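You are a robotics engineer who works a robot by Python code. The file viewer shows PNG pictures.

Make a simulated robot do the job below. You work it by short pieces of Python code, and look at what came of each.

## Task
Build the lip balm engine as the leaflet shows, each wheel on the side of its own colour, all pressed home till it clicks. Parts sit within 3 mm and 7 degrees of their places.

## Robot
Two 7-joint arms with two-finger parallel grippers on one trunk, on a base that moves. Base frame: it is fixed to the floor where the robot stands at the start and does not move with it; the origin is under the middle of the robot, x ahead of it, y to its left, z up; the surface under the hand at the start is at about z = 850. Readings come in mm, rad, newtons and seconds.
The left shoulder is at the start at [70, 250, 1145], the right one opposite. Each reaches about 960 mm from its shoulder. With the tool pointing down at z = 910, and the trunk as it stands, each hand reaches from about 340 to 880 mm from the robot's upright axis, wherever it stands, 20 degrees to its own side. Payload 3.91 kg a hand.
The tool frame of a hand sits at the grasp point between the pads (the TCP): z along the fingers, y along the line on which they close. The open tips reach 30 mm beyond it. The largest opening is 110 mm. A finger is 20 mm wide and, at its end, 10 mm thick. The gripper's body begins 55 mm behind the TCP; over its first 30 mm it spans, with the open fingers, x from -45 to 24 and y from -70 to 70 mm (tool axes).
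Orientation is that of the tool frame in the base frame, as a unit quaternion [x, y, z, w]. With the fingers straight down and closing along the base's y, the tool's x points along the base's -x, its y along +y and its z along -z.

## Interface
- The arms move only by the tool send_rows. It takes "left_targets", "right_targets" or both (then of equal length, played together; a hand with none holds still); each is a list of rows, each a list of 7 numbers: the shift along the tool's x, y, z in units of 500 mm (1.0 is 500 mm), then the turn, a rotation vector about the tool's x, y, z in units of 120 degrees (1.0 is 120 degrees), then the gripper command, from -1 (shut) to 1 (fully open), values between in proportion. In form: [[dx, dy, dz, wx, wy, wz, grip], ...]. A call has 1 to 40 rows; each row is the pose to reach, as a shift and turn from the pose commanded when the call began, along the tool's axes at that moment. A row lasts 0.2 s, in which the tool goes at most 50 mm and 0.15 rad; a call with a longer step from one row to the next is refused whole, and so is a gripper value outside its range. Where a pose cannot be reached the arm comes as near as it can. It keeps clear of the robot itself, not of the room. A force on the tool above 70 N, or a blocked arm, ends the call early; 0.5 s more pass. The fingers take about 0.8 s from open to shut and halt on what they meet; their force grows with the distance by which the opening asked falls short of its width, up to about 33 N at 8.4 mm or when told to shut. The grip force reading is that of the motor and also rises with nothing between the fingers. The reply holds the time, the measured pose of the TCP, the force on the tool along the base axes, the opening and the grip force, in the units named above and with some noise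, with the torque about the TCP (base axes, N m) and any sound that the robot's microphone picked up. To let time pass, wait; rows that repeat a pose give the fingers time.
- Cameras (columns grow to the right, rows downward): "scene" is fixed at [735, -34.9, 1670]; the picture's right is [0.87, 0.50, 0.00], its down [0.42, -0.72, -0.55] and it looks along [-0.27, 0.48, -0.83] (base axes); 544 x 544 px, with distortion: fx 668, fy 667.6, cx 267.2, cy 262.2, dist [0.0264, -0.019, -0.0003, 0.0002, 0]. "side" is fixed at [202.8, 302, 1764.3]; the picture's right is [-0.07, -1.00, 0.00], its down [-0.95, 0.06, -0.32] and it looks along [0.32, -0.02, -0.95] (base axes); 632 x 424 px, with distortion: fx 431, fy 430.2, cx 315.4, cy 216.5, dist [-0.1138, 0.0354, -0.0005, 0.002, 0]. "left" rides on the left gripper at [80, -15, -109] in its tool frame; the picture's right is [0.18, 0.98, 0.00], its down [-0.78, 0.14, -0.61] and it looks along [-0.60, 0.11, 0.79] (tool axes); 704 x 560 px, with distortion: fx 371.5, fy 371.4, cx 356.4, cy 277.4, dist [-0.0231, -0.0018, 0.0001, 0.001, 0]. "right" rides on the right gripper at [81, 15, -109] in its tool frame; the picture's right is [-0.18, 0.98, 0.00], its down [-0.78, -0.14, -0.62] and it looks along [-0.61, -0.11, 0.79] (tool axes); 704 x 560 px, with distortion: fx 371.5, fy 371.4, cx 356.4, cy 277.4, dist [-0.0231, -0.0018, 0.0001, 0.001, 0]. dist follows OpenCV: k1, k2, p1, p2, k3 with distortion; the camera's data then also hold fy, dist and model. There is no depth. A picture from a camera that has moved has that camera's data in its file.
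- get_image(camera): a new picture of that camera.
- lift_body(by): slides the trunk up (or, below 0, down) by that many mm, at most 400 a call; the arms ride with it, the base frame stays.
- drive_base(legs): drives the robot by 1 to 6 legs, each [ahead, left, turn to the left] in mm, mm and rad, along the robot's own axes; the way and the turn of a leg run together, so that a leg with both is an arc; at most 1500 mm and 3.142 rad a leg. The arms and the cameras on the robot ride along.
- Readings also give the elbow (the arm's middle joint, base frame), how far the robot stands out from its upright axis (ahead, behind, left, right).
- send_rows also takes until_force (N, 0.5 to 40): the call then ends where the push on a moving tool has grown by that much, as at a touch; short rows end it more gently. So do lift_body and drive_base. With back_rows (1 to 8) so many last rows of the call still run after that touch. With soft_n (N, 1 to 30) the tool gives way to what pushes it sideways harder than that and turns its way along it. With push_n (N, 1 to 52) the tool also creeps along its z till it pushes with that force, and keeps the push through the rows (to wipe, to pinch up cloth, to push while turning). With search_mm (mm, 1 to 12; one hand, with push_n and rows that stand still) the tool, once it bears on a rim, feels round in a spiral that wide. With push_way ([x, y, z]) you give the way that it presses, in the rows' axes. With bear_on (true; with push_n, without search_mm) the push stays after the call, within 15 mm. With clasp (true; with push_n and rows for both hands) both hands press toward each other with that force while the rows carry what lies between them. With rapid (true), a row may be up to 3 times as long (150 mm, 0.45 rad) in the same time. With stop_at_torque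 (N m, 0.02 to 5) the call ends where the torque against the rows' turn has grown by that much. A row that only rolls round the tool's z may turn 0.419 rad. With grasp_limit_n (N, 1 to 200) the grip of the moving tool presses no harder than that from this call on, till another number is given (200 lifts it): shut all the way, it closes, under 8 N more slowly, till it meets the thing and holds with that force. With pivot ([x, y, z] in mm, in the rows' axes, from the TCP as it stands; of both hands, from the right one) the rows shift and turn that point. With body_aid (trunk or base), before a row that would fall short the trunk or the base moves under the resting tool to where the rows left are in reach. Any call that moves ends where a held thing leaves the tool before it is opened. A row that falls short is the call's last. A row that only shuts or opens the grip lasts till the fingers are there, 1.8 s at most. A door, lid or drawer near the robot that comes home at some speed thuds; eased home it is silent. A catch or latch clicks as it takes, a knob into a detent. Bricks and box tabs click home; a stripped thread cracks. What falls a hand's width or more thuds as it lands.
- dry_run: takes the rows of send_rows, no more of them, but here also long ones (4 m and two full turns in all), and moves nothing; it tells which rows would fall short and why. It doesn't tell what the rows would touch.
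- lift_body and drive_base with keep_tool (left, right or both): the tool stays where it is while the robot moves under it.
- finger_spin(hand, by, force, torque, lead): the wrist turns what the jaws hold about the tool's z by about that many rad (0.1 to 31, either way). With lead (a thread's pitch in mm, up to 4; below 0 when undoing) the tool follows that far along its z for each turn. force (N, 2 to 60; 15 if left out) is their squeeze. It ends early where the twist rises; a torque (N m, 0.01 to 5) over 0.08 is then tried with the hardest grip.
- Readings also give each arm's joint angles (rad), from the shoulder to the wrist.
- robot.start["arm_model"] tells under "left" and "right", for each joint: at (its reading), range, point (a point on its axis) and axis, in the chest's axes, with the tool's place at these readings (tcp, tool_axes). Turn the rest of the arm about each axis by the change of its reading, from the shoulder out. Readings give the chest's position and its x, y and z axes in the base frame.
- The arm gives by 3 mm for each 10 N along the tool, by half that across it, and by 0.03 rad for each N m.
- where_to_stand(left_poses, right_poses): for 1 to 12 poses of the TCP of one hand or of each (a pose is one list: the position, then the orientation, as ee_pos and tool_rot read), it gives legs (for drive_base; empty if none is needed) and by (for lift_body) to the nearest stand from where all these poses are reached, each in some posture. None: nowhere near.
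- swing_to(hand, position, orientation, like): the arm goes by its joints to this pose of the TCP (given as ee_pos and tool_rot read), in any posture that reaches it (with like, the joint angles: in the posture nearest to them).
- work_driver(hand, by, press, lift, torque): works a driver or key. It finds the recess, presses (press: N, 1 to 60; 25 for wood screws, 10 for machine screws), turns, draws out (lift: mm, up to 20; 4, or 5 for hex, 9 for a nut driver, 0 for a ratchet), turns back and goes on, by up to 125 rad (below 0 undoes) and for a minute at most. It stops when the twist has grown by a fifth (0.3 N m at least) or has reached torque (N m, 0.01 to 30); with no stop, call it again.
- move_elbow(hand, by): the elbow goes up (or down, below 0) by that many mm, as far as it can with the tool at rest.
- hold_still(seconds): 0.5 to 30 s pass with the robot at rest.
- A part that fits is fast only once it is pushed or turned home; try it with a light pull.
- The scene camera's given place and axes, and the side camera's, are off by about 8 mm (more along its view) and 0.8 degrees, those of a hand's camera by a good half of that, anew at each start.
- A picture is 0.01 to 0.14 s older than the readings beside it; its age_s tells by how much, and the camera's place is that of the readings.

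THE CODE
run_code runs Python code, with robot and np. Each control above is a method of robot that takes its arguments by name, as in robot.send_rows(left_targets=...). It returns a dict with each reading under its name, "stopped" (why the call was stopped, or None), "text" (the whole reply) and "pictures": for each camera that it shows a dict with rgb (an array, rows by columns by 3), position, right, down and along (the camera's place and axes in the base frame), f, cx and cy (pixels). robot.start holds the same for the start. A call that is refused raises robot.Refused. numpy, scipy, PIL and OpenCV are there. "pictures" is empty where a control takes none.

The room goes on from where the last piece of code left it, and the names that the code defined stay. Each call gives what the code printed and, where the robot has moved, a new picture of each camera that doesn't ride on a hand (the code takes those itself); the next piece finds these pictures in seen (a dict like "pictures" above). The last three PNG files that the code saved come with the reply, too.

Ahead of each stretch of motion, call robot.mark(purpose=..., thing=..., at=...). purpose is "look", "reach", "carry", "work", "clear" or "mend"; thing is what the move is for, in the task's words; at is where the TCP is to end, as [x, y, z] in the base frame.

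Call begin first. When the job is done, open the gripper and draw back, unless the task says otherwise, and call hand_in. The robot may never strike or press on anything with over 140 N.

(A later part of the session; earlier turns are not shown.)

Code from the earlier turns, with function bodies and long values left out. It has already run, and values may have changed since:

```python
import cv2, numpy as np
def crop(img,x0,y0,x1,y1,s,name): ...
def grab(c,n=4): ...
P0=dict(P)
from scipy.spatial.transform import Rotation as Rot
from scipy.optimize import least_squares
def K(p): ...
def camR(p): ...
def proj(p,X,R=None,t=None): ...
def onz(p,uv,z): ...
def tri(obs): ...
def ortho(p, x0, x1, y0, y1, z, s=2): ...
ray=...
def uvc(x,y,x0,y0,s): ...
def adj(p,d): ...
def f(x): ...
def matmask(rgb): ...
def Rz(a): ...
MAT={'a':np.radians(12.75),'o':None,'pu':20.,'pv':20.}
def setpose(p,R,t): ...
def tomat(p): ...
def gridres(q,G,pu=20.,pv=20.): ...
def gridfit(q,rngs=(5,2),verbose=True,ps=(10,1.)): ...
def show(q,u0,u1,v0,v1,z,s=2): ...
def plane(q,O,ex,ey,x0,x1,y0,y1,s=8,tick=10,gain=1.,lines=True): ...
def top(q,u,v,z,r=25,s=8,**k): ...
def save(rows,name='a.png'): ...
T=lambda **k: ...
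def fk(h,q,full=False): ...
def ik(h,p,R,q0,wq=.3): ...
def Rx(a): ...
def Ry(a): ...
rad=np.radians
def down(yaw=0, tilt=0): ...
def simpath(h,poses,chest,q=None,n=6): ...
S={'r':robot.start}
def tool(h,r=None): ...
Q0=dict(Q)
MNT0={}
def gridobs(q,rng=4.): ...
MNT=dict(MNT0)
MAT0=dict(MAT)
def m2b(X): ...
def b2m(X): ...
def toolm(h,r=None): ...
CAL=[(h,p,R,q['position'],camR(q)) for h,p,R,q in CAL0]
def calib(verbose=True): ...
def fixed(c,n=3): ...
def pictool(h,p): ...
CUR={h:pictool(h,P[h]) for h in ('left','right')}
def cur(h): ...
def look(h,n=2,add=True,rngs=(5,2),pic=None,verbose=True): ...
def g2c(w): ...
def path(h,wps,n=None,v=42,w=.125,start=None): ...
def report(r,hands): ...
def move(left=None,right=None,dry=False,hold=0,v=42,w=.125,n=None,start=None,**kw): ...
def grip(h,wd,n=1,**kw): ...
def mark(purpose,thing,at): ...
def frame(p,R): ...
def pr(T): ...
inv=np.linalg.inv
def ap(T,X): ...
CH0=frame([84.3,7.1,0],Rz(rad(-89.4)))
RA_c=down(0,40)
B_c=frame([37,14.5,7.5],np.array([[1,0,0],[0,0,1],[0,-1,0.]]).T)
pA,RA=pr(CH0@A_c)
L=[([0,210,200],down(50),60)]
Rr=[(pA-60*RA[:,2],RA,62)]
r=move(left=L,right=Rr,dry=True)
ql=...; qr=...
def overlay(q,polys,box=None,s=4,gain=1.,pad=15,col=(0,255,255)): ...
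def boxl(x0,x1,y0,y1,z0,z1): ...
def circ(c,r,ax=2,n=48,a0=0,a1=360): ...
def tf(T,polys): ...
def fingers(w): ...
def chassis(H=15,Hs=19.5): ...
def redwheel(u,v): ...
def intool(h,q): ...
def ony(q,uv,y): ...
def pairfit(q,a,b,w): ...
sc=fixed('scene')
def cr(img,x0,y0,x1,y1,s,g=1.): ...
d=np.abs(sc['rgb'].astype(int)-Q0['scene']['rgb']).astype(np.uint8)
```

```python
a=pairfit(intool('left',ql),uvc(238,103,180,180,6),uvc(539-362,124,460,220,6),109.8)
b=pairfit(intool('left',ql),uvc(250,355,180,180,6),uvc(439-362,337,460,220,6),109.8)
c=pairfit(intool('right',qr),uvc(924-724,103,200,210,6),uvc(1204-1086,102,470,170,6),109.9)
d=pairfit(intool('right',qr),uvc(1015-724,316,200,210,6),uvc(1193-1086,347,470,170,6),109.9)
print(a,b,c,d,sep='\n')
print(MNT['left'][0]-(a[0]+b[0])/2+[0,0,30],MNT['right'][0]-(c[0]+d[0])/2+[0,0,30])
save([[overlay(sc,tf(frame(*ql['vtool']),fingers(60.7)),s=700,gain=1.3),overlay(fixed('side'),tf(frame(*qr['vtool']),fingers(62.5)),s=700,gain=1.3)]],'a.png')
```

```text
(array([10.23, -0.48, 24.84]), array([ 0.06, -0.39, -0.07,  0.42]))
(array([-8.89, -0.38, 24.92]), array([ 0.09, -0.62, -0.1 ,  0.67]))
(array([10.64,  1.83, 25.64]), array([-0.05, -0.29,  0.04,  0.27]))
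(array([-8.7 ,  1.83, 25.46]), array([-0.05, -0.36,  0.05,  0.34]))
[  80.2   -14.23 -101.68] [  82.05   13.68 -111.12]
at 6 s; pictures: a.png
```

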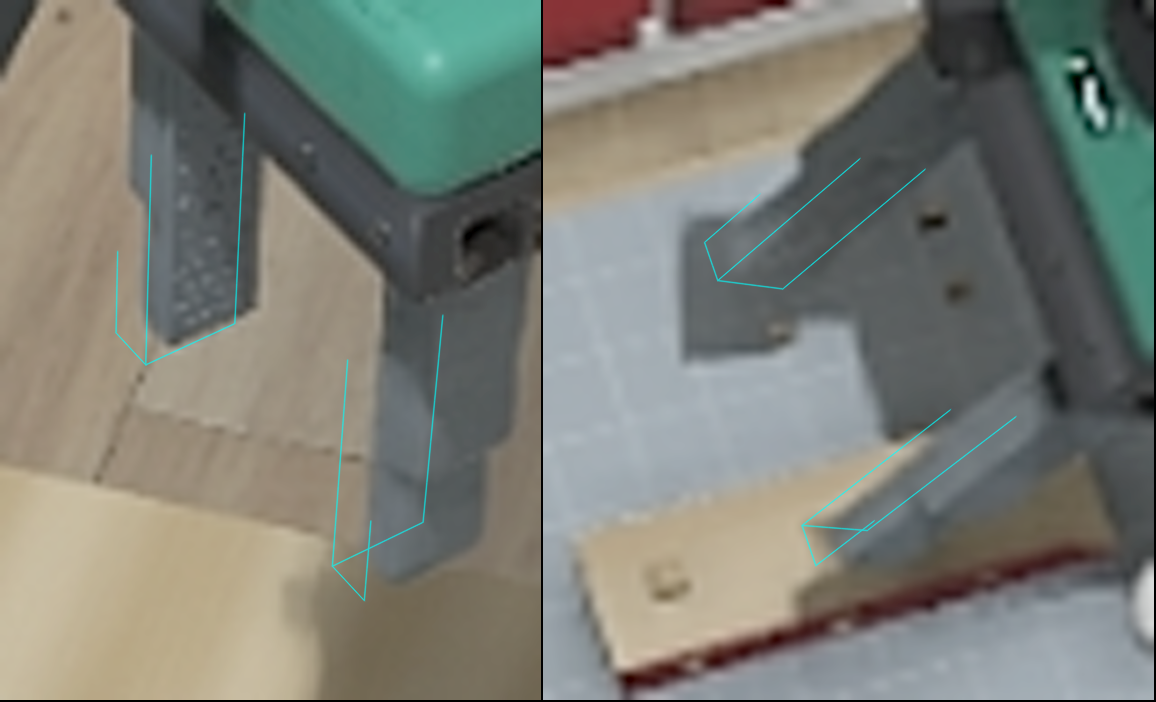

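```python
print(cur('left')[0],cur('right')[0])
del CAL[-2:]
ql=look('left'); qr=look('right'); calib(6)
print(cur('left')[0],cur('right')[0])
sc=fixed('scene'); sd=fixed('side')
save([[overlay(sc,tf(frame(*ql['vtool']),fingers(60.7)),s=700,gain=1.3),overlay(sd,tf(frame(*qr['vtool']),fingers(62.5)),s=700,gain=1.3)]],'a.png')
```

```text
[  3.08 204.07 201.46] [  85.66 -132.48   79.65]
grid n 256 med 0.043 shift [ 0.02 -0.12  0.74] [-0.01  0.02  0.01]
grid n 466 med 0.062 shift [0.27 0.08 0.57] [-0.07  0.09  0.07]
mat [498.72 354.95 858.72] [ 0.   -0.    0.18] scale 0.9984 L [  80.88  -14.68 -106.83] [ 0.12  0.4  -0.08] R [  83.03   15.5  -115.59] [ 0.29 -0.29 -0.28]
  left [-0.04  0.05 -0.89 -0.02  0.02  0.01]
  right [-0.18 -0.29 -0.21  0.04 -0.   -0.  ]
  right [ 0.18  0.39 -0.03  0.02  0.01  0.04]
  left [ 0.03 -0.01  0.54 -0.01  0.02  0.01]
  right [ 0.01 -0.09  0.34 -0.07  0.09  0.07]
[  3.09 204.08 201.44] [  85.68 -132.47   79.63]
at 6 s; pictures: a.png
```

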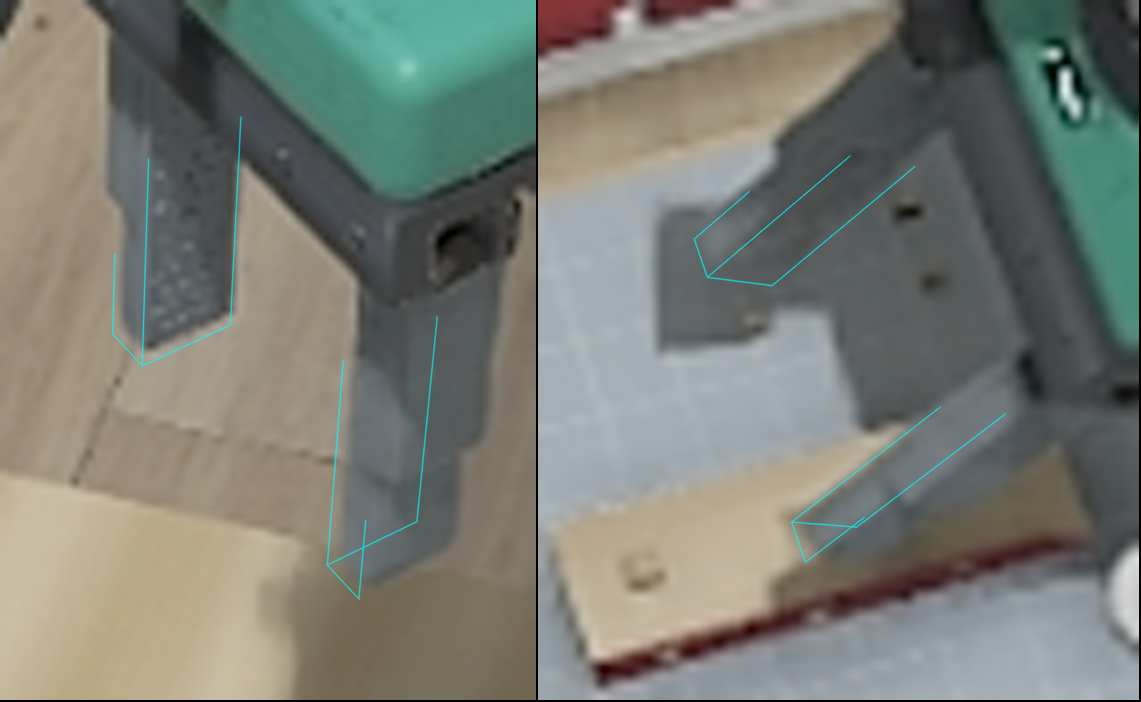

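```python
FT={'left':((a[0]+b[0])/2-MNT['left'][0])@MNT['left'][1],'right':((c[0]+d[0])/2-MNT['right'][0])@MNT['right'][1]}
TIPZ={}
def calib(verbose=3):
    def unpack(x):
        M={'o':MAT0['o']+x[:3],'R':Rot.from_rotvec(x[3:6]).as_matrix()@MAT0['R'],'s':1+x[6]}
        N={h:(MNT0[h][0]+x[7+6*i:10+6*i],Rot.from_rotvec(x[10+6*i:13+6*i]).as_matrix()@MNT0[h][1]) for i,h in enumerate(('left','right'))}
        return M,N
    def res(x):
        M,N=unpack(x); o=[];Rs=[]
        for h,p,R,cp,cR in CAL:
            Rt=M['R']@cR@N[h][1].T; pt=M['s']*M['R']@cp+M['o']-Rt@N[h][0]
            o.append((pt-p)@M['R']); Rs.append(Rt@R.T)
        return np.c_[np.array(o),np.degrees(Rot.from_matrix(Rs).as_rotvec())@M['R']]
    def f(x):
        M,N=unpack(x); tl,tr=[N[h][0]+N[h][1]@FT[h] for h in ('left','right')]
        return np.r_[(res(x)/[.5,.5,.5,.12,.12,.12]).ravel(),x[3:5]/.0005,x[6]/.004,x[7:10]/3,x[10:13]/.005,x[13:16]/3,x[16:19]/.005,tl[:2]/.05,tr[:2]/.05,(tl[2]-tr[2])/.4,(tl[2]-28)/2.5]
    s=least_squares(f,np.zeros(19),x_scale='jac',loss='soft_l1'); M,N=unpack(s.x); MAT.update(M); MNT.update(N)
    for h in N: TIPZ[h]=(N[h][0]+N[h][1]@FT[h])[2]
    if verbose:
        print('mat',M['o'],np.degrees(s.x[3:6]),'scale',round(M['s'],4),'L',N['left'][0],np.degrees(s.x[10:13]),'R',N['right'][0],np.degrees(s.x[16:19]),'tip',np.array(list(TIPZ.values())))
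        for c_,r_ in list(zip(CAL,res(s.x)))[-verbose:]: print(' ',c_[0],r_)
def vtool(h,q):
    Rt=camR(q)@MNT[h][1].T; return frame(q['position']-Rt@MNT[h][0],Rt)
calib(6)
CH0=frame([71.5,-58.8,0],Rz(rad(-89.2)))
A_c=frame(np.array([80,0,8.3])-TIPZ['right']*RA_c[:,2],RA_c)
pA,RA=pr(CH0@A_c); print(pA)
print('nose',ap(CH0,[122,0,0]),'finger outer',ap(CH0,[80,-28-10,0]))
```

```text
mat [499.6  354.53 857.59] [0.01 0.01 0.16] scale 1.0015 L [  80.21  -14.26 -106.55] [ 0.1   0.4  -0.06] R [  82.06   13.74 -115.95] [ 0.3  -0.29 -0.26] tip [25.15 25.18]
  left [-0.29 -0.16 -0.49 -0.04  0.03  0.  ]
  right [-0.45  0.37 -0.23  0.05  0.   -0.  ]
  right [-0.39  1.88 -0.05  0.03  0.02  0.04]
  left [ 0.67 -0.99  0.66 -0.02  0.01  0.  ]
  right [ 2.86 -0.19  0.22 -0.06  0.07  0.06]
[  72.84 -154.98   27.59]
nose [  73.2  -180.79    0.  ] finger outer [  34.62 -139.32    0.  ]
at 6 s; pictures: none, as the robot has not moved
```

```python
OFF={h:(np.zeros(3),np.eye(3)) for h in ('left','right')}
def cur0(h): return b2m(CUR[h][0]),MAT['R'].T@CUR[h][1]
def cur(h):
    p,R=cur0(h); return p+OFF[h][0],OFF[h][1]@R
def setoff(h,q):
    vp,vR=pr(vtool(h,q)); p,R=cur0(h); OFF[h]=(vp-p,vR@R.T)
def look(h,n=2,rngs=(5,2),pic=None,verbose=True,fit=True):
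    p=pic or grab(h,n); CUR[h]=pictool(h,p); tp,tR=cur(h)
    q=setpose(p,tR@MNT[h][1],tp+tR@MNT[h][0])
    try:
        if fit:
            g=gridfit(q,rngs,verbose,ps=(2,.3))
            if len(g['G'])>30:
                q=g; setoff(h,q)
                if len(g['G'])>80: CAL.append((h,*CUR[h],q['position'],camR(q)))
    except Exception as e: print('no grid',e)
    q['T']=vtool(h,q)
    if verbose: print(' ',h,'at',q['T'][:3,3],'off',OFF[h][0],np.degrees(Rot.from_matrix(OFF[h][1]).as_rotvec()))
    return q
setoff('left',ql); setoff('right',qr)
TIP=25.2
def fingers(w): return [[[9.6,s*w/2,-20],[9.6,s*w/2,TIP],[-9.6,s*w/2,TIP],[-9.6,s*w/2,-20]] for s in (-1,1)]
def err(T,Tg): return np.r_[T[:3,3]-Tg[:3,3],np.degrees(Rot.from_matrix(T[:3,:3]@Tg[:3,:3].T).as_rotvec())]
A_c=frame(np.array([80,0,9.])-TIP*RA_c[:,2],RA_c); pA,RA=pr(CH0@A_c)
mark('reach','chassis',pA)
move(right=[(pA+[0,0,28],RA,58),(pA+[0,0,5],RA,56)],v=25)
qr=look('right'); print(err(qr['T'],CH0@A_c))
save([[overlay(qr,tf(qr['T'],fingers(56))+tf(CH0,chassis()),box=(200,20,520,350),s=3.5,gain=1.3)]],'a.png')
```

```text
right p [  75.89 -158.31   33.4 ] F [ 0.05 -0.22  0.5 ] T [-0.02  0.02  0.02] w 56.9 g 0.1 q [ 1.29  0.79 -1.44  1.59 -1.21  1.04 -0.96]
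  t 7.4 stopped: None ["right joints allow a turn about the tool's z of: [4.538, -2.094]"]
grid n 363 med 0.035 shift [-2.08  1.05  0.41] [0.13 0.01 0.09]
  right at [  73.89 -155.86   32.32] off [0.71 1.18 0.45] [0.07 0.08 0.15]
[ 1.05 -0.87  4.01  0.2  -0.02  0.  ]
at 7 s; pictures: scene, side, a.png
```

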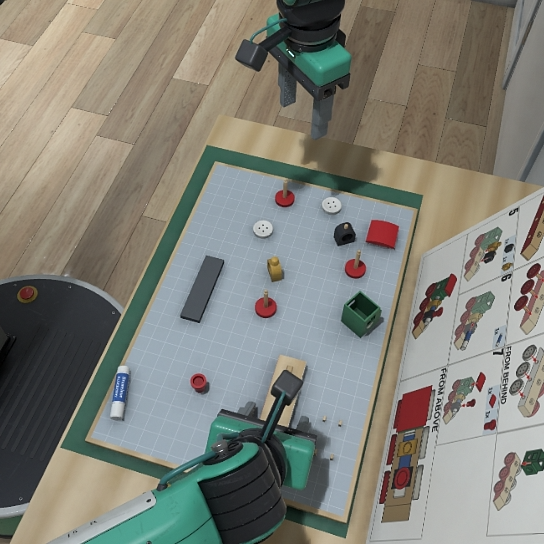

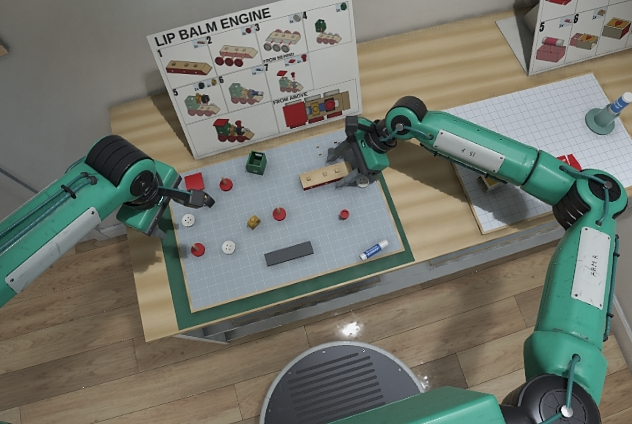

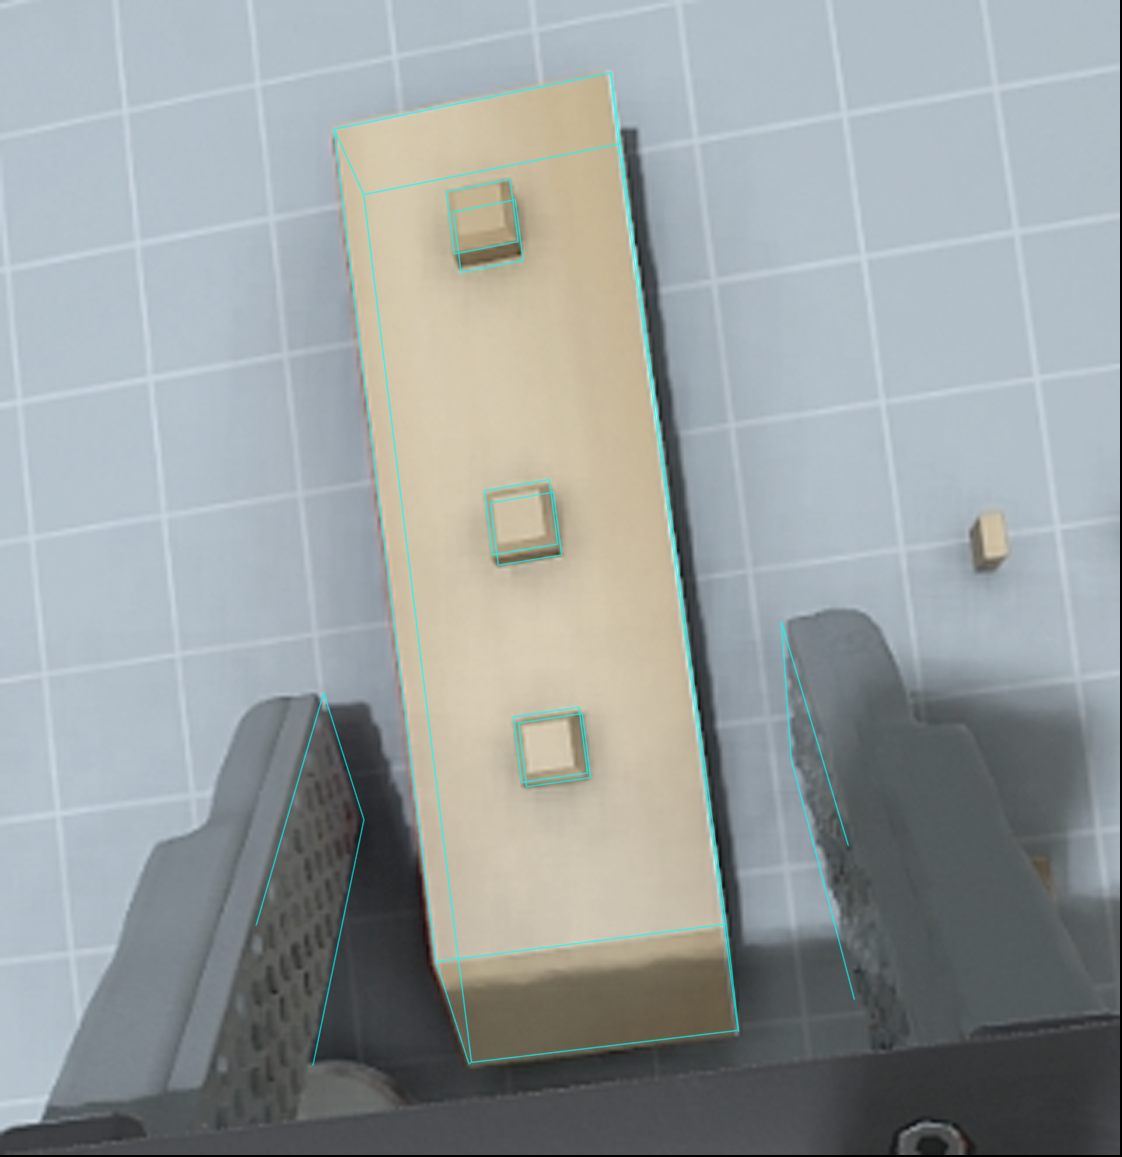

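```python
move(right=[(pA-[0,0,.5],RA,48)],until_force=4)
grip('right',0)
qr=look('right'); print(err(qr['T'],CH0@A_c))
save([[overlay(qr,tf(qr['T'],fingers(36))+tf(CH0,chassis()),box=(200,20,520,350),s=3.,gain=1.3)]],'a.png')
CHH=frame([60,30,160],Ry(rad(-90))@Rz(rad(-90)))
A_c=inv(CH0)@qr['T']; A_c[1,3]=0
pH,RH=pr(CHH@A_c); B_c[1,3]=-15+TIP; pB,RB=pr(CHH@B_c)
Rr=[(pA+[0,0,50],RA,0),(pH,RH,0)]; L=[(pB+[0,0,60],RB,40)]
move(right=Rr,dry=True); move(right=Rr,left=L,dry=True); move(right=Rr,left=L+[(pB,RB,40)],dry=True)
```

```text
right p [  71.97 -155.83   31.24] F [-0.06  0.63  2.  ] T [0.04 0.06 0.01] w 48.1 g 0.1 q [ 1.29  0.79 -1.45  1.6  -1.22  1.04 -0.96]
  t 8.1 stopped: None ["right joints allow a turn about the tool's z of: [4.538, -2.094]"]
right p [  71.87 -155.81   31.24] F [-0.32 -0.95  2.3 ] T [0.12 0.04 0.12] w 35.6 g 33.4 q [ 1.29  0.79 -1.45  1.59 -1.22  1.04 -0.96]
  t 8.7 stopped: None ['left_mean force: [0.03, 0.22, -0.09]', 'right_mean force: [-0.5, -0.77, 2.96]', "right joints allow a turn about the tool's z of: [4.538, -2.094]"]
grid n 357 med 0.031 shift [-0.31 -0.75 -1.58] [-0.02 -0.01 -0.04]
  right at [  72.63 -155.73   29.01] off [ 0.42  0.39 -1.13] [0.05 0.08 0.1 ]
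[-0.22 -0.74  0.71 -0.16  0.16  0.03]
16 every row is in reach
16 left hand would fall short: row 7, 8, 9, 10, 11, 12, 13, 14, 15, 16 (row 7: joint 1, 2 at its end (1 is at the shoulder); short by 9.0 mm and 0.017 rad; another posture of the arm reaches the last pose; with body_aid the robot looks for a place from which the rows are in reach)
16 left hand would fall short: row 6, 7, 8, 9, 10, 11, 12, 13, 14, 15, 16 (row 6: joint 1, 2 at its end (1 is at the shoulder); short by 13.0 mm and 0.035 rad; another posture of the arm reaches the last pose; with body_aid the robot looks for a place from which the rows are in reach)
at 9 s; pictures: scene, side, a.png
```

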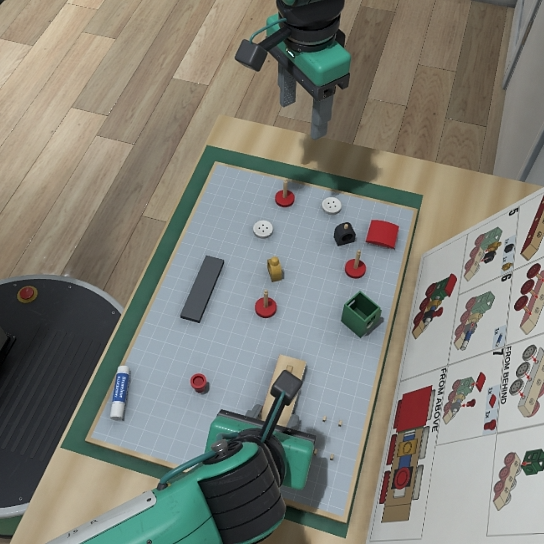

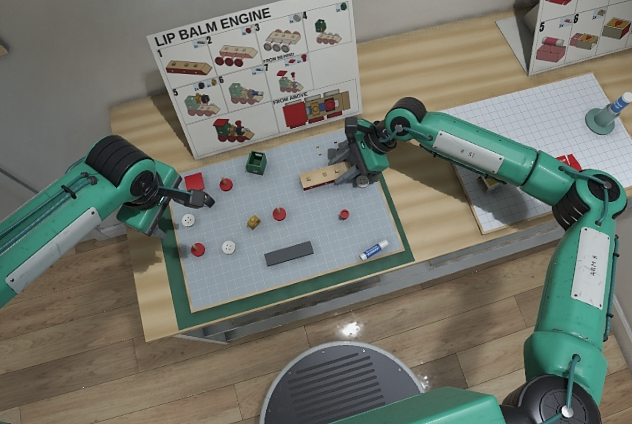

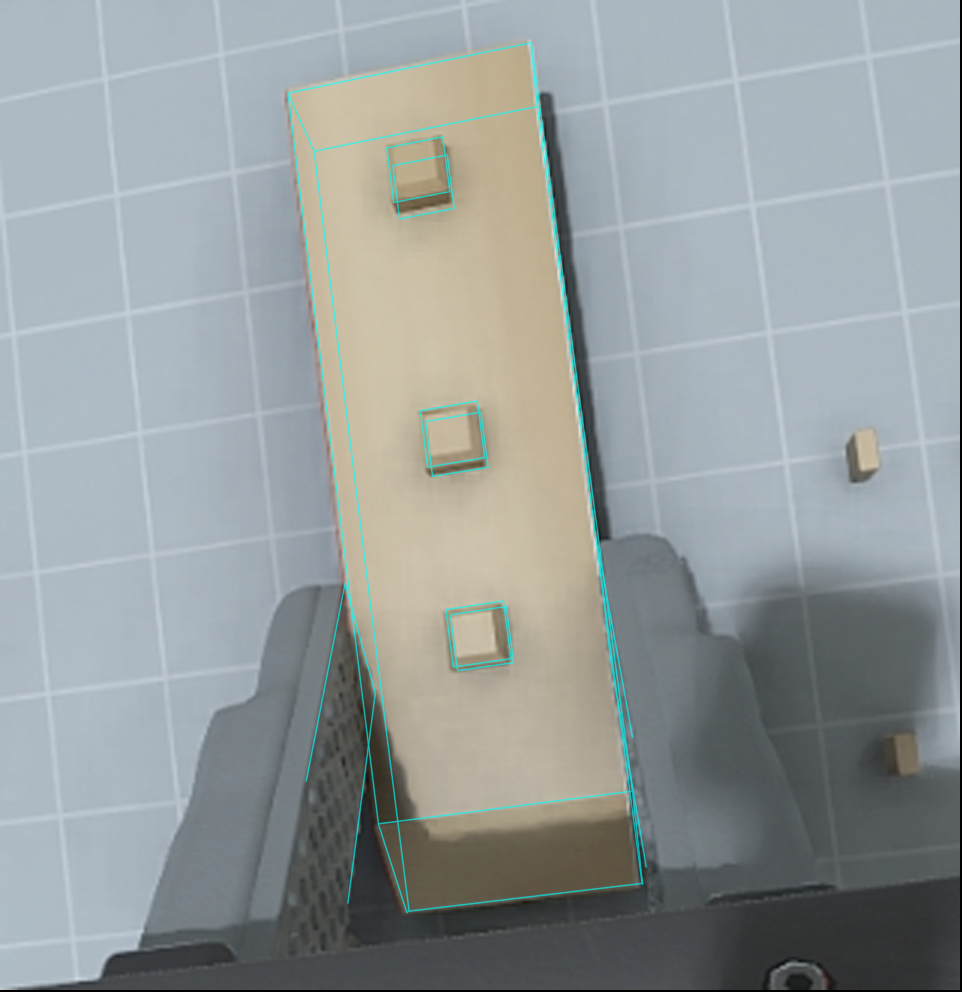

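```python
B_c[1,3]=13.8; pB,RB=pr(CHH@B_c)
chest=b2m(S['r']['chest position'])
ql_,e=ik('left',pB+[0,0,60]-chest,RB,np.array([1.48,.6,-1.61,1.6,1.49,-1.6,2.6])); print(ql_,e)
def swing(h,p,R,like):
    pb=m2b(np.array(p)-OFF[h][0]); Rb=MAT['R']@OFF[h][1].T@R
    r=robot.swing_to(hand=h,position=pb.tolist(),orientation=Rot.from_matrix(Rb).as_quat().tolist(),like=[float(x) for x in like]); report(r,[h]); return r
mark('reach','chassis, to take it over with its red side down',pB+[0,0,60])
try: swing('left',pB+[0,0,60],RB,ql_)
except robot.Refused as ex: print('refused',ex)
```

```text
[ 1.91  0.27 -1.7   1.44  1.9  -1.58  2.72] 0.011758658660608318
left p [ 52.78  -7.39 233.67] F [ 0.54 -0.33 -0.1 ] T [ 0.04 -0.02  0.01] w 60.7 g 0.1 q [ 1.88  0.27 -1.65  1.45  1.86 -1.61  2.75]
  t 15.5 stopped: None []
at 15 s; pictures: scene, side
```

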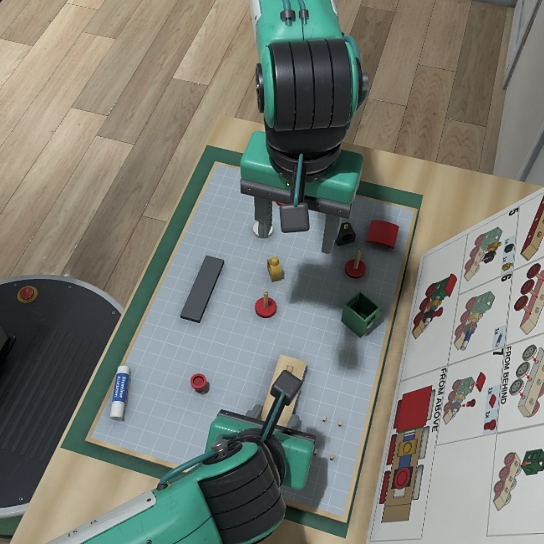

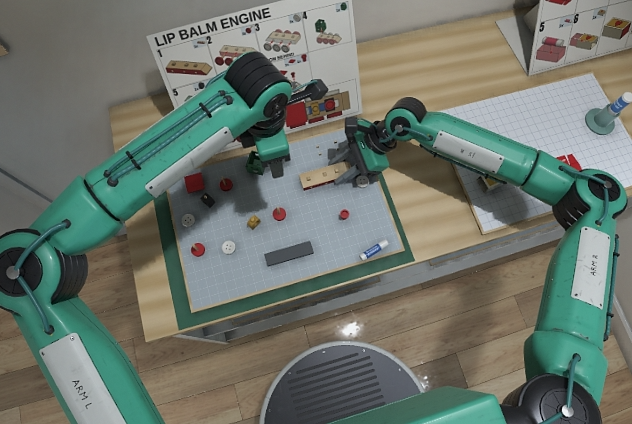

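```python
ql=look('left'); QL1=ql
Rr=[(pA+[0,0,45],RA,0),(pH,RH,0)]
r=move(right=Rr,dry=True)
if 'every row' in r['text']:
    mark('carry','chassis, red side down, to the left hand',pH)
    move(right=Rr)
    ql=look('left'); qr=look('right'); sc=fixed('scene')
    CHn=qr['T']@inv(A_c); print(err(CHn,CHH))
    save([[overlay(ql,tf(CHn,chassis()),s=700,gain=1.3,pad=40),overlay(qr,tf(CHn,chassis()),s=700,gain=1.3,pad=40)],[overlay(sc,tf(CHn,chassis()),s=600,gain=1.3),qr['rgb']]],'a.png')
```

```text
grid n 600 med 0.069 shift [ 0.71  1.53 -0.81] [ 0.03 -0.13  0.05]
  left at [ 52.81  -7.65 231.12] off [ 1.63  0.68 -0.3 ] [ 0.01 -0.12  0.05]
16 every row is in reach
right p [ 30.76 -65.99 157.75] F [-0.61  0.04 -0.5 ] T [-0.01  0.   -0.  ] w 35.6 g 33.3 q [ 0.49  0.53 -0.67  2.17 -2.86  0.6  -1.1 ]
  t 19.9 stopped: None ["right joints allow a turn about the tool's z of: [2.094, -1.92]"]
grid n 425 med 0.089 shift [ 0.04 -0.16  0.04] [0.01 0.   0.01]
  left at [ 52.34  -8.2  231.17] off [ 1.65  0.54 -0.25] [ 0.02 -0.12  0.06]
grid n 229 med 0.066 shift [-0.61  0.32  0.19] [-0.07 -0.13  0.09]
  right at [ 31.76 -64.27 158.21] off [-0.18  0.91 -0.63] [-0.02 -0.05  0.19]
[ 0.75  2.67 -1.15  0.29 -0.31  0.01]
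at 20 s; pictures: scene, side, a.png
```

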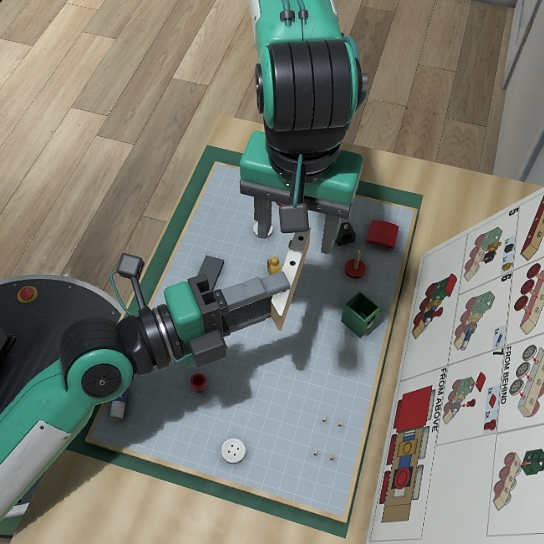

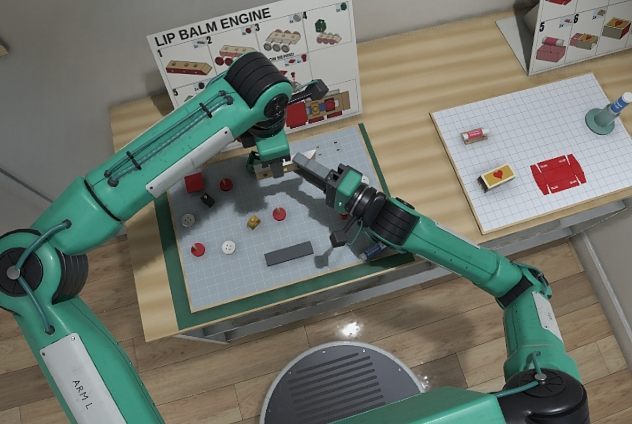

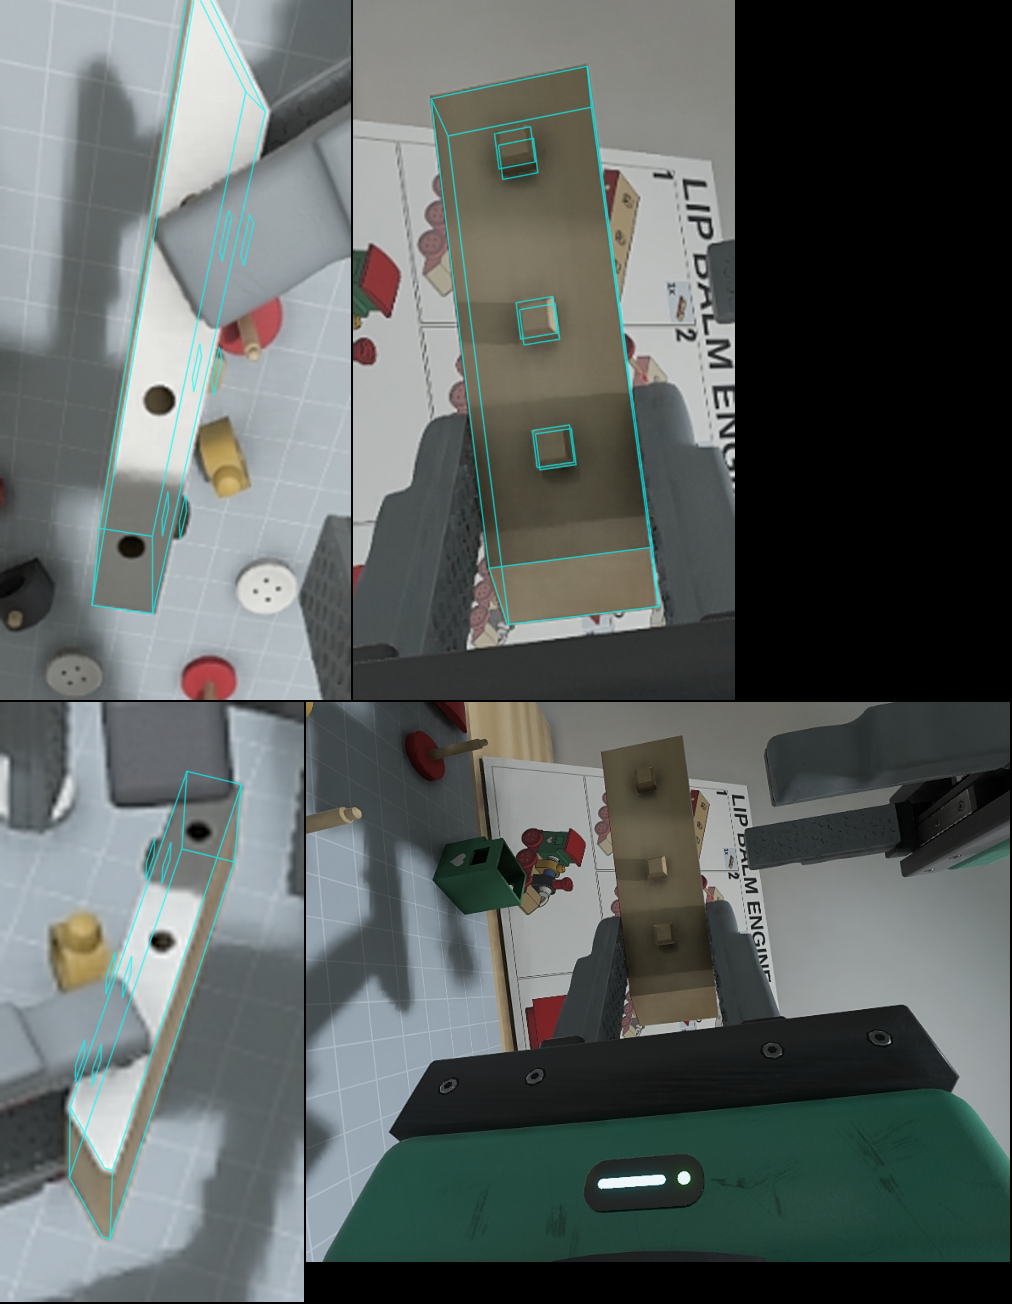

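```python
def inframe(q,T): 
    Ti=inv(T); return setpose(q,Ti[:3,:3]@camR(q),ap(Ti,q['position']))
save([[plane(inframe(ql,CHn),[0,18,0],[1,0,0],[0,0,1],-5,130,-8,25,10,tick=5)],
      [plane(inframe(qr,ql['T']),[0,-30.3,0],[0,0,1],[1,0,0],-70,40,-20,20,8,tick=10,gain=1.5),plane(inframe(qr,ql['T']),[10,0,0],[0,0,1],[0,1,0],-20,40,20,60,8,tick=10,gain=1.5)],
      [plane(inframe(ql,qr['T']),[0,27,0],[0,0,1],[1,0,0],-30,40,-20,20,8,tick=10,gain=1.)]],'a.png')
pB,RB=pr(CHn@B_c)
move(left=[(pB,RB,36)],dry=True)
```

```text
4 every row is in reach
at 20 s; pictures: scene, side, a.png
```

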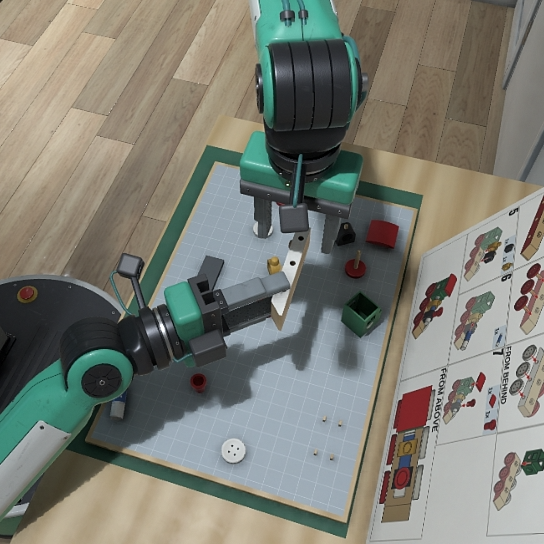

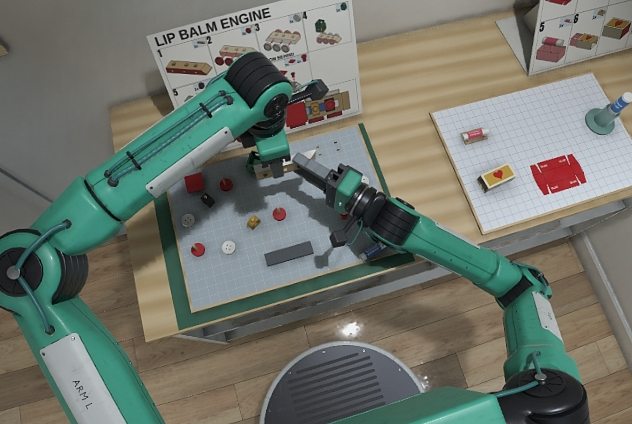

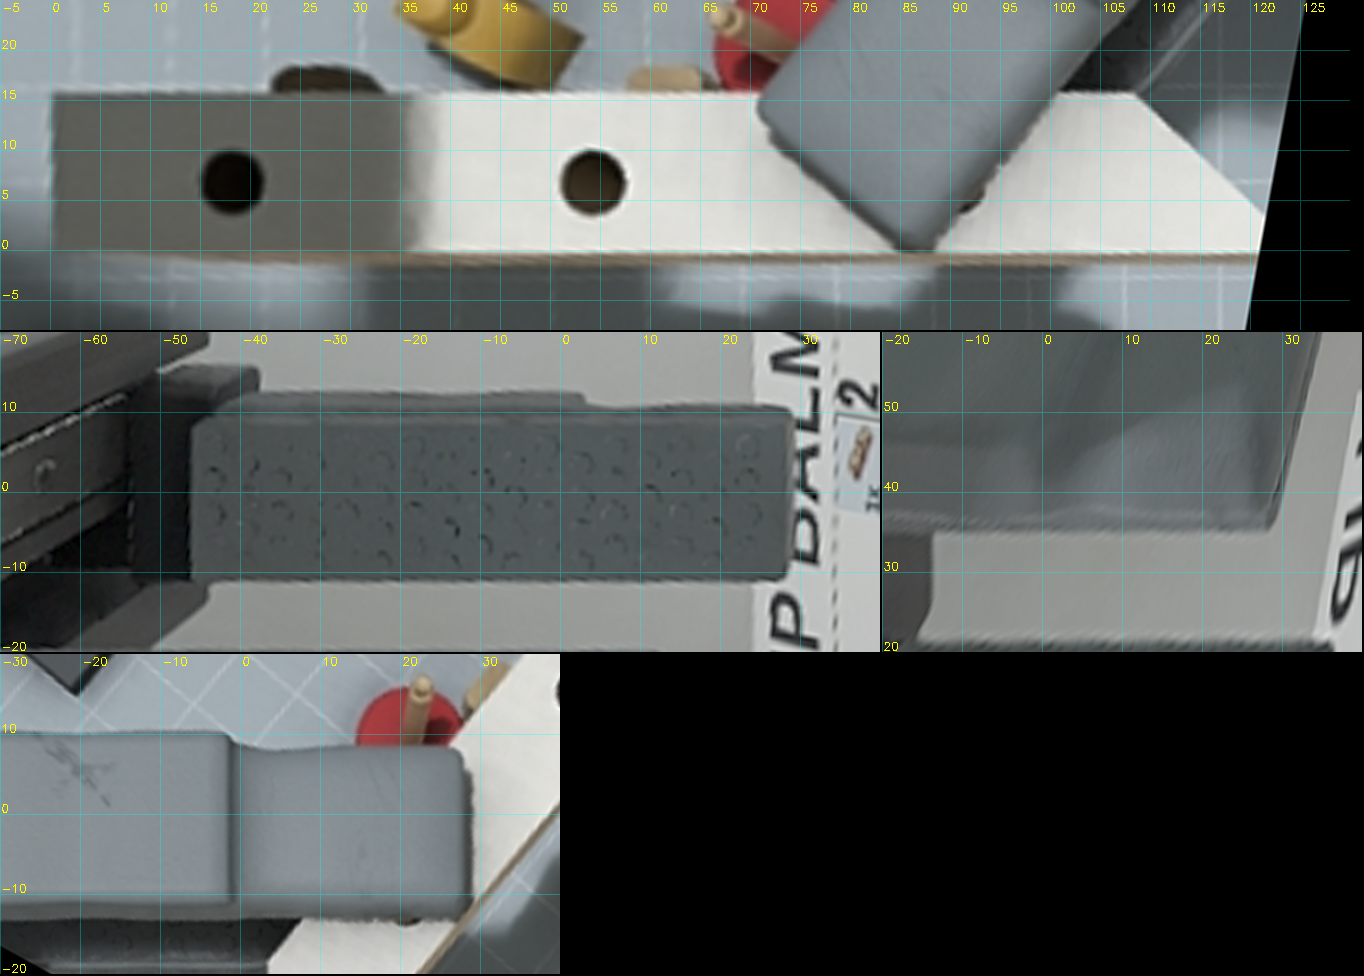

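```python
TIP=29.
def fingers(w): return [[[9,s*w/2,-20],[9,s*w/2,TIP],[-11,s*w/2,TIP],[-11,s*w/2,-20]] for s in (-1,1)]
def chassis(H=16,Hs=20.5,holes=(18,)):
    o=[[[0,y,0],[122,y,0],[122,y,3],[108,y,H],[0,y,H],[0,y,0]] for y in (-18,18)]
    o+=[[[x,-18,z],[x,18,z]] for x,z in ((0,0),(122,0),(108,H),(0,H))]
    for x in (18,56,84): o+=boxl(x-4,x+4,-4,4,H,Hs)[:2]
    for y in holes: o+=[circ([x,y,7],3.3,1) for x in (18,54,90)]
    return o
B_c[:3,3]=[39.5,13.5,7.8]
pB,RB=pr(CHn@B_c)
mark('reach','chassis, to take it over with its red side down',pB)
move(left=[(pB,RB,30)],v=25)
ql=look('left'); qr=look('right'); CHn=qr['T']@inv(A_c); print(err(ql['T'],CHn@B_c))
save([[overlay(ql,tf(CHn,chassis()),s=700,gain=1.1,pad=40),qr['rgb']]],'a.png')
```

```text
left p [ 54.24  -3.64 173.31] F [-0.5 -0.4 -0.2] T [-0.03 -0.   -0.03] w 29.3 g 0.1 q [ 1.81  0.29 -1.7   1.5   1.8  -1.53  2.77]
  t 21.4 stopped: None ["left joints allow a turn about the tool's z of: [5.76, -0.175]"]
grid n 311 med 0.07 shift [-0.93  0.12  0.71] [-0.07  0.01 -0.01]
  left at [ 52.19  -6.19 171.62] off [0.71 0.53 0.37] [-0.05 -0.11  0.05]
grid n 222 med 0.067 shift [-0.07  0.03 -0.05] [-0.01  0.    0.  ]
  right at [ 31.69 -64.2  158.25] off [-0.25  0.94 -0.7 ] [-0.02 -0.05  0.19]
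[-0.61  0.63 -0.53 -0.08  0.03 -0.21]
at 21 s; pictures: scene, side, a.png
```

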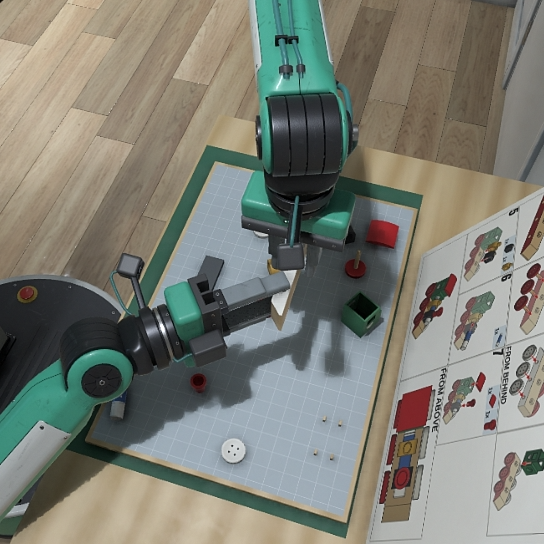

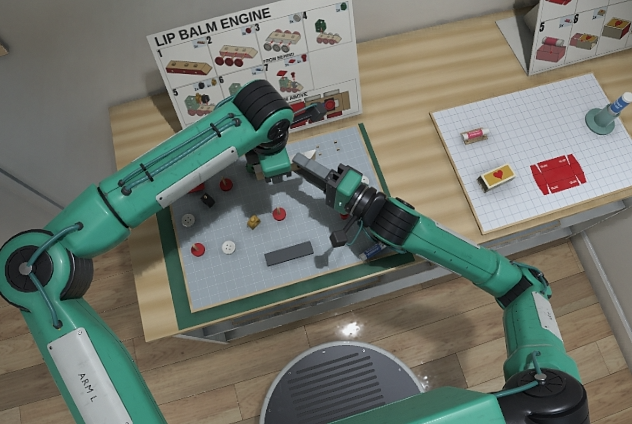

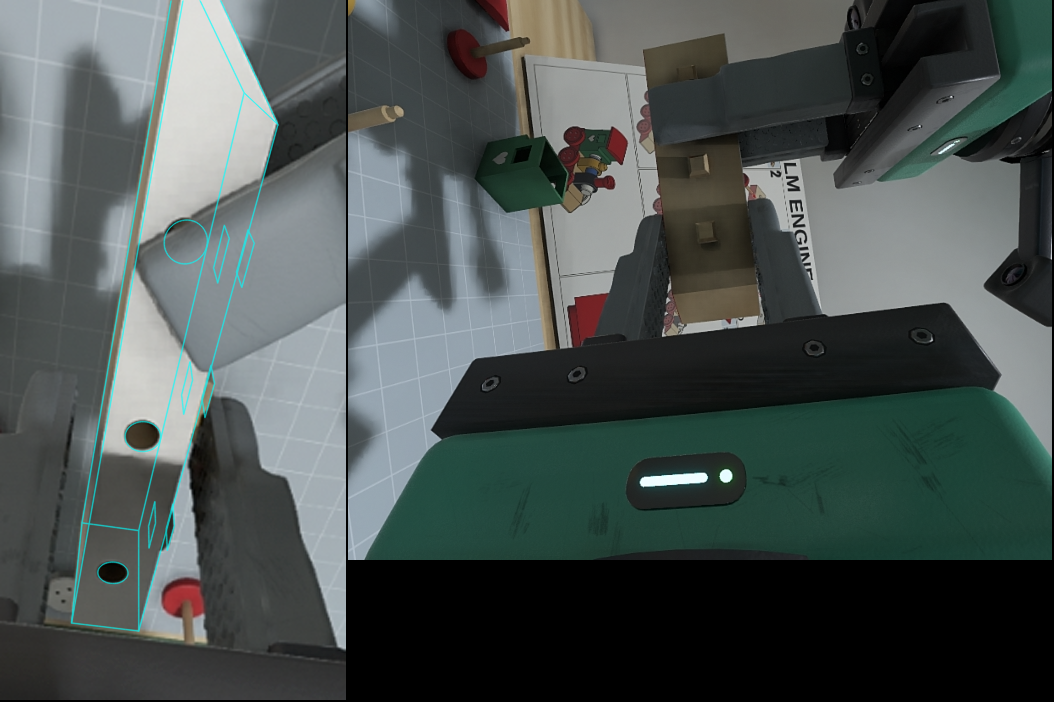

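```python
grip('left',0)
r=S['r']
if 13<r['left_width']<17.5:
    p,R=cur('right'); mark('clear','chassis',p-60*R[:,2])
    move(right=[(p,R,56),],n=2)
    move(right=[(p-60*R[:,2],R,56)],v=30)
    ql=look('left',3); qr=look('right',3); sc=fixed('scene')
    save([[overlay(ql,tf(CHn,chassis()),s=800,gain=1.1,pad=40),overlay(qr,tf(CHn,chassis()),s=800,gain=1.4,pad=40),overlay(sc,tf(CHn,chassis()),s=800,gain=1.1)]],'a.png')
```

```text
left p [ 52.61  -4.   175.23] F [0.67 0.67 1.  ] T [ 0.04 -0.06 -0.02] w 15.0 g 33.5 q [ 1.81  0.28 -1.7   1.5   1.8  -1.53  2.77]
  t 22.0 stopped: None ['left_mean force: [0.36, 0.11, 0.59]', 'right_mean force: [-0.39, 0.16, 0.42]', "left joints allow a turn about the tool's z of: [5.76, -0.175]"]
right p [ 30.7  -65.07 158.49] F [-1.24 -0.02 -0.4 ] T [-0.03  0.01  0.01] w 56.6 g 0.1 q [ 0.5   0.53 -0.67  2.17 -2.86  0.6  -1.1 ]
  t 22.8 stopped: None ['left_mean force: [0.6, -0.06, -0.04]', 'right_mean force: [-0.44, -0.12, 0.47]', "right joints allow a turn about the tool's z of: [2.094, -1.92]"]
right p [ -16.75 -102.24  158.29] F [ 0.53  0.08 -0.7 ] T [ 0.    0.01 -0.  ] w 56.6 g 0.1 q [ 0.26  0.5  -0.44  2.32 -2.67  0.65 -1.36]
  t 24.2 stopped: None ["right joints allow a turn about the tool's z of: [1.92, -1.92]"]
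grid n 439 med 0.053 shift [-0.54 -0.57 -0.99] [ 0.05  0.08 -0.04]
  left at [ 52.1   -6.08 172.82] off [ 0.09  0.05 -0.53] [-0.   -0.03  0.  ]
grid n 316 med 0.079 shift [-1.36  0.68  0.25] [ 0.03  0.03 -0.09]
  right at [ -15.67 -102.14  158.65] off [-1.6   1.4  -0.51] [ 0.   -0.02  0.1 ]
at 24 s; pictures: scene, side, a.png
```

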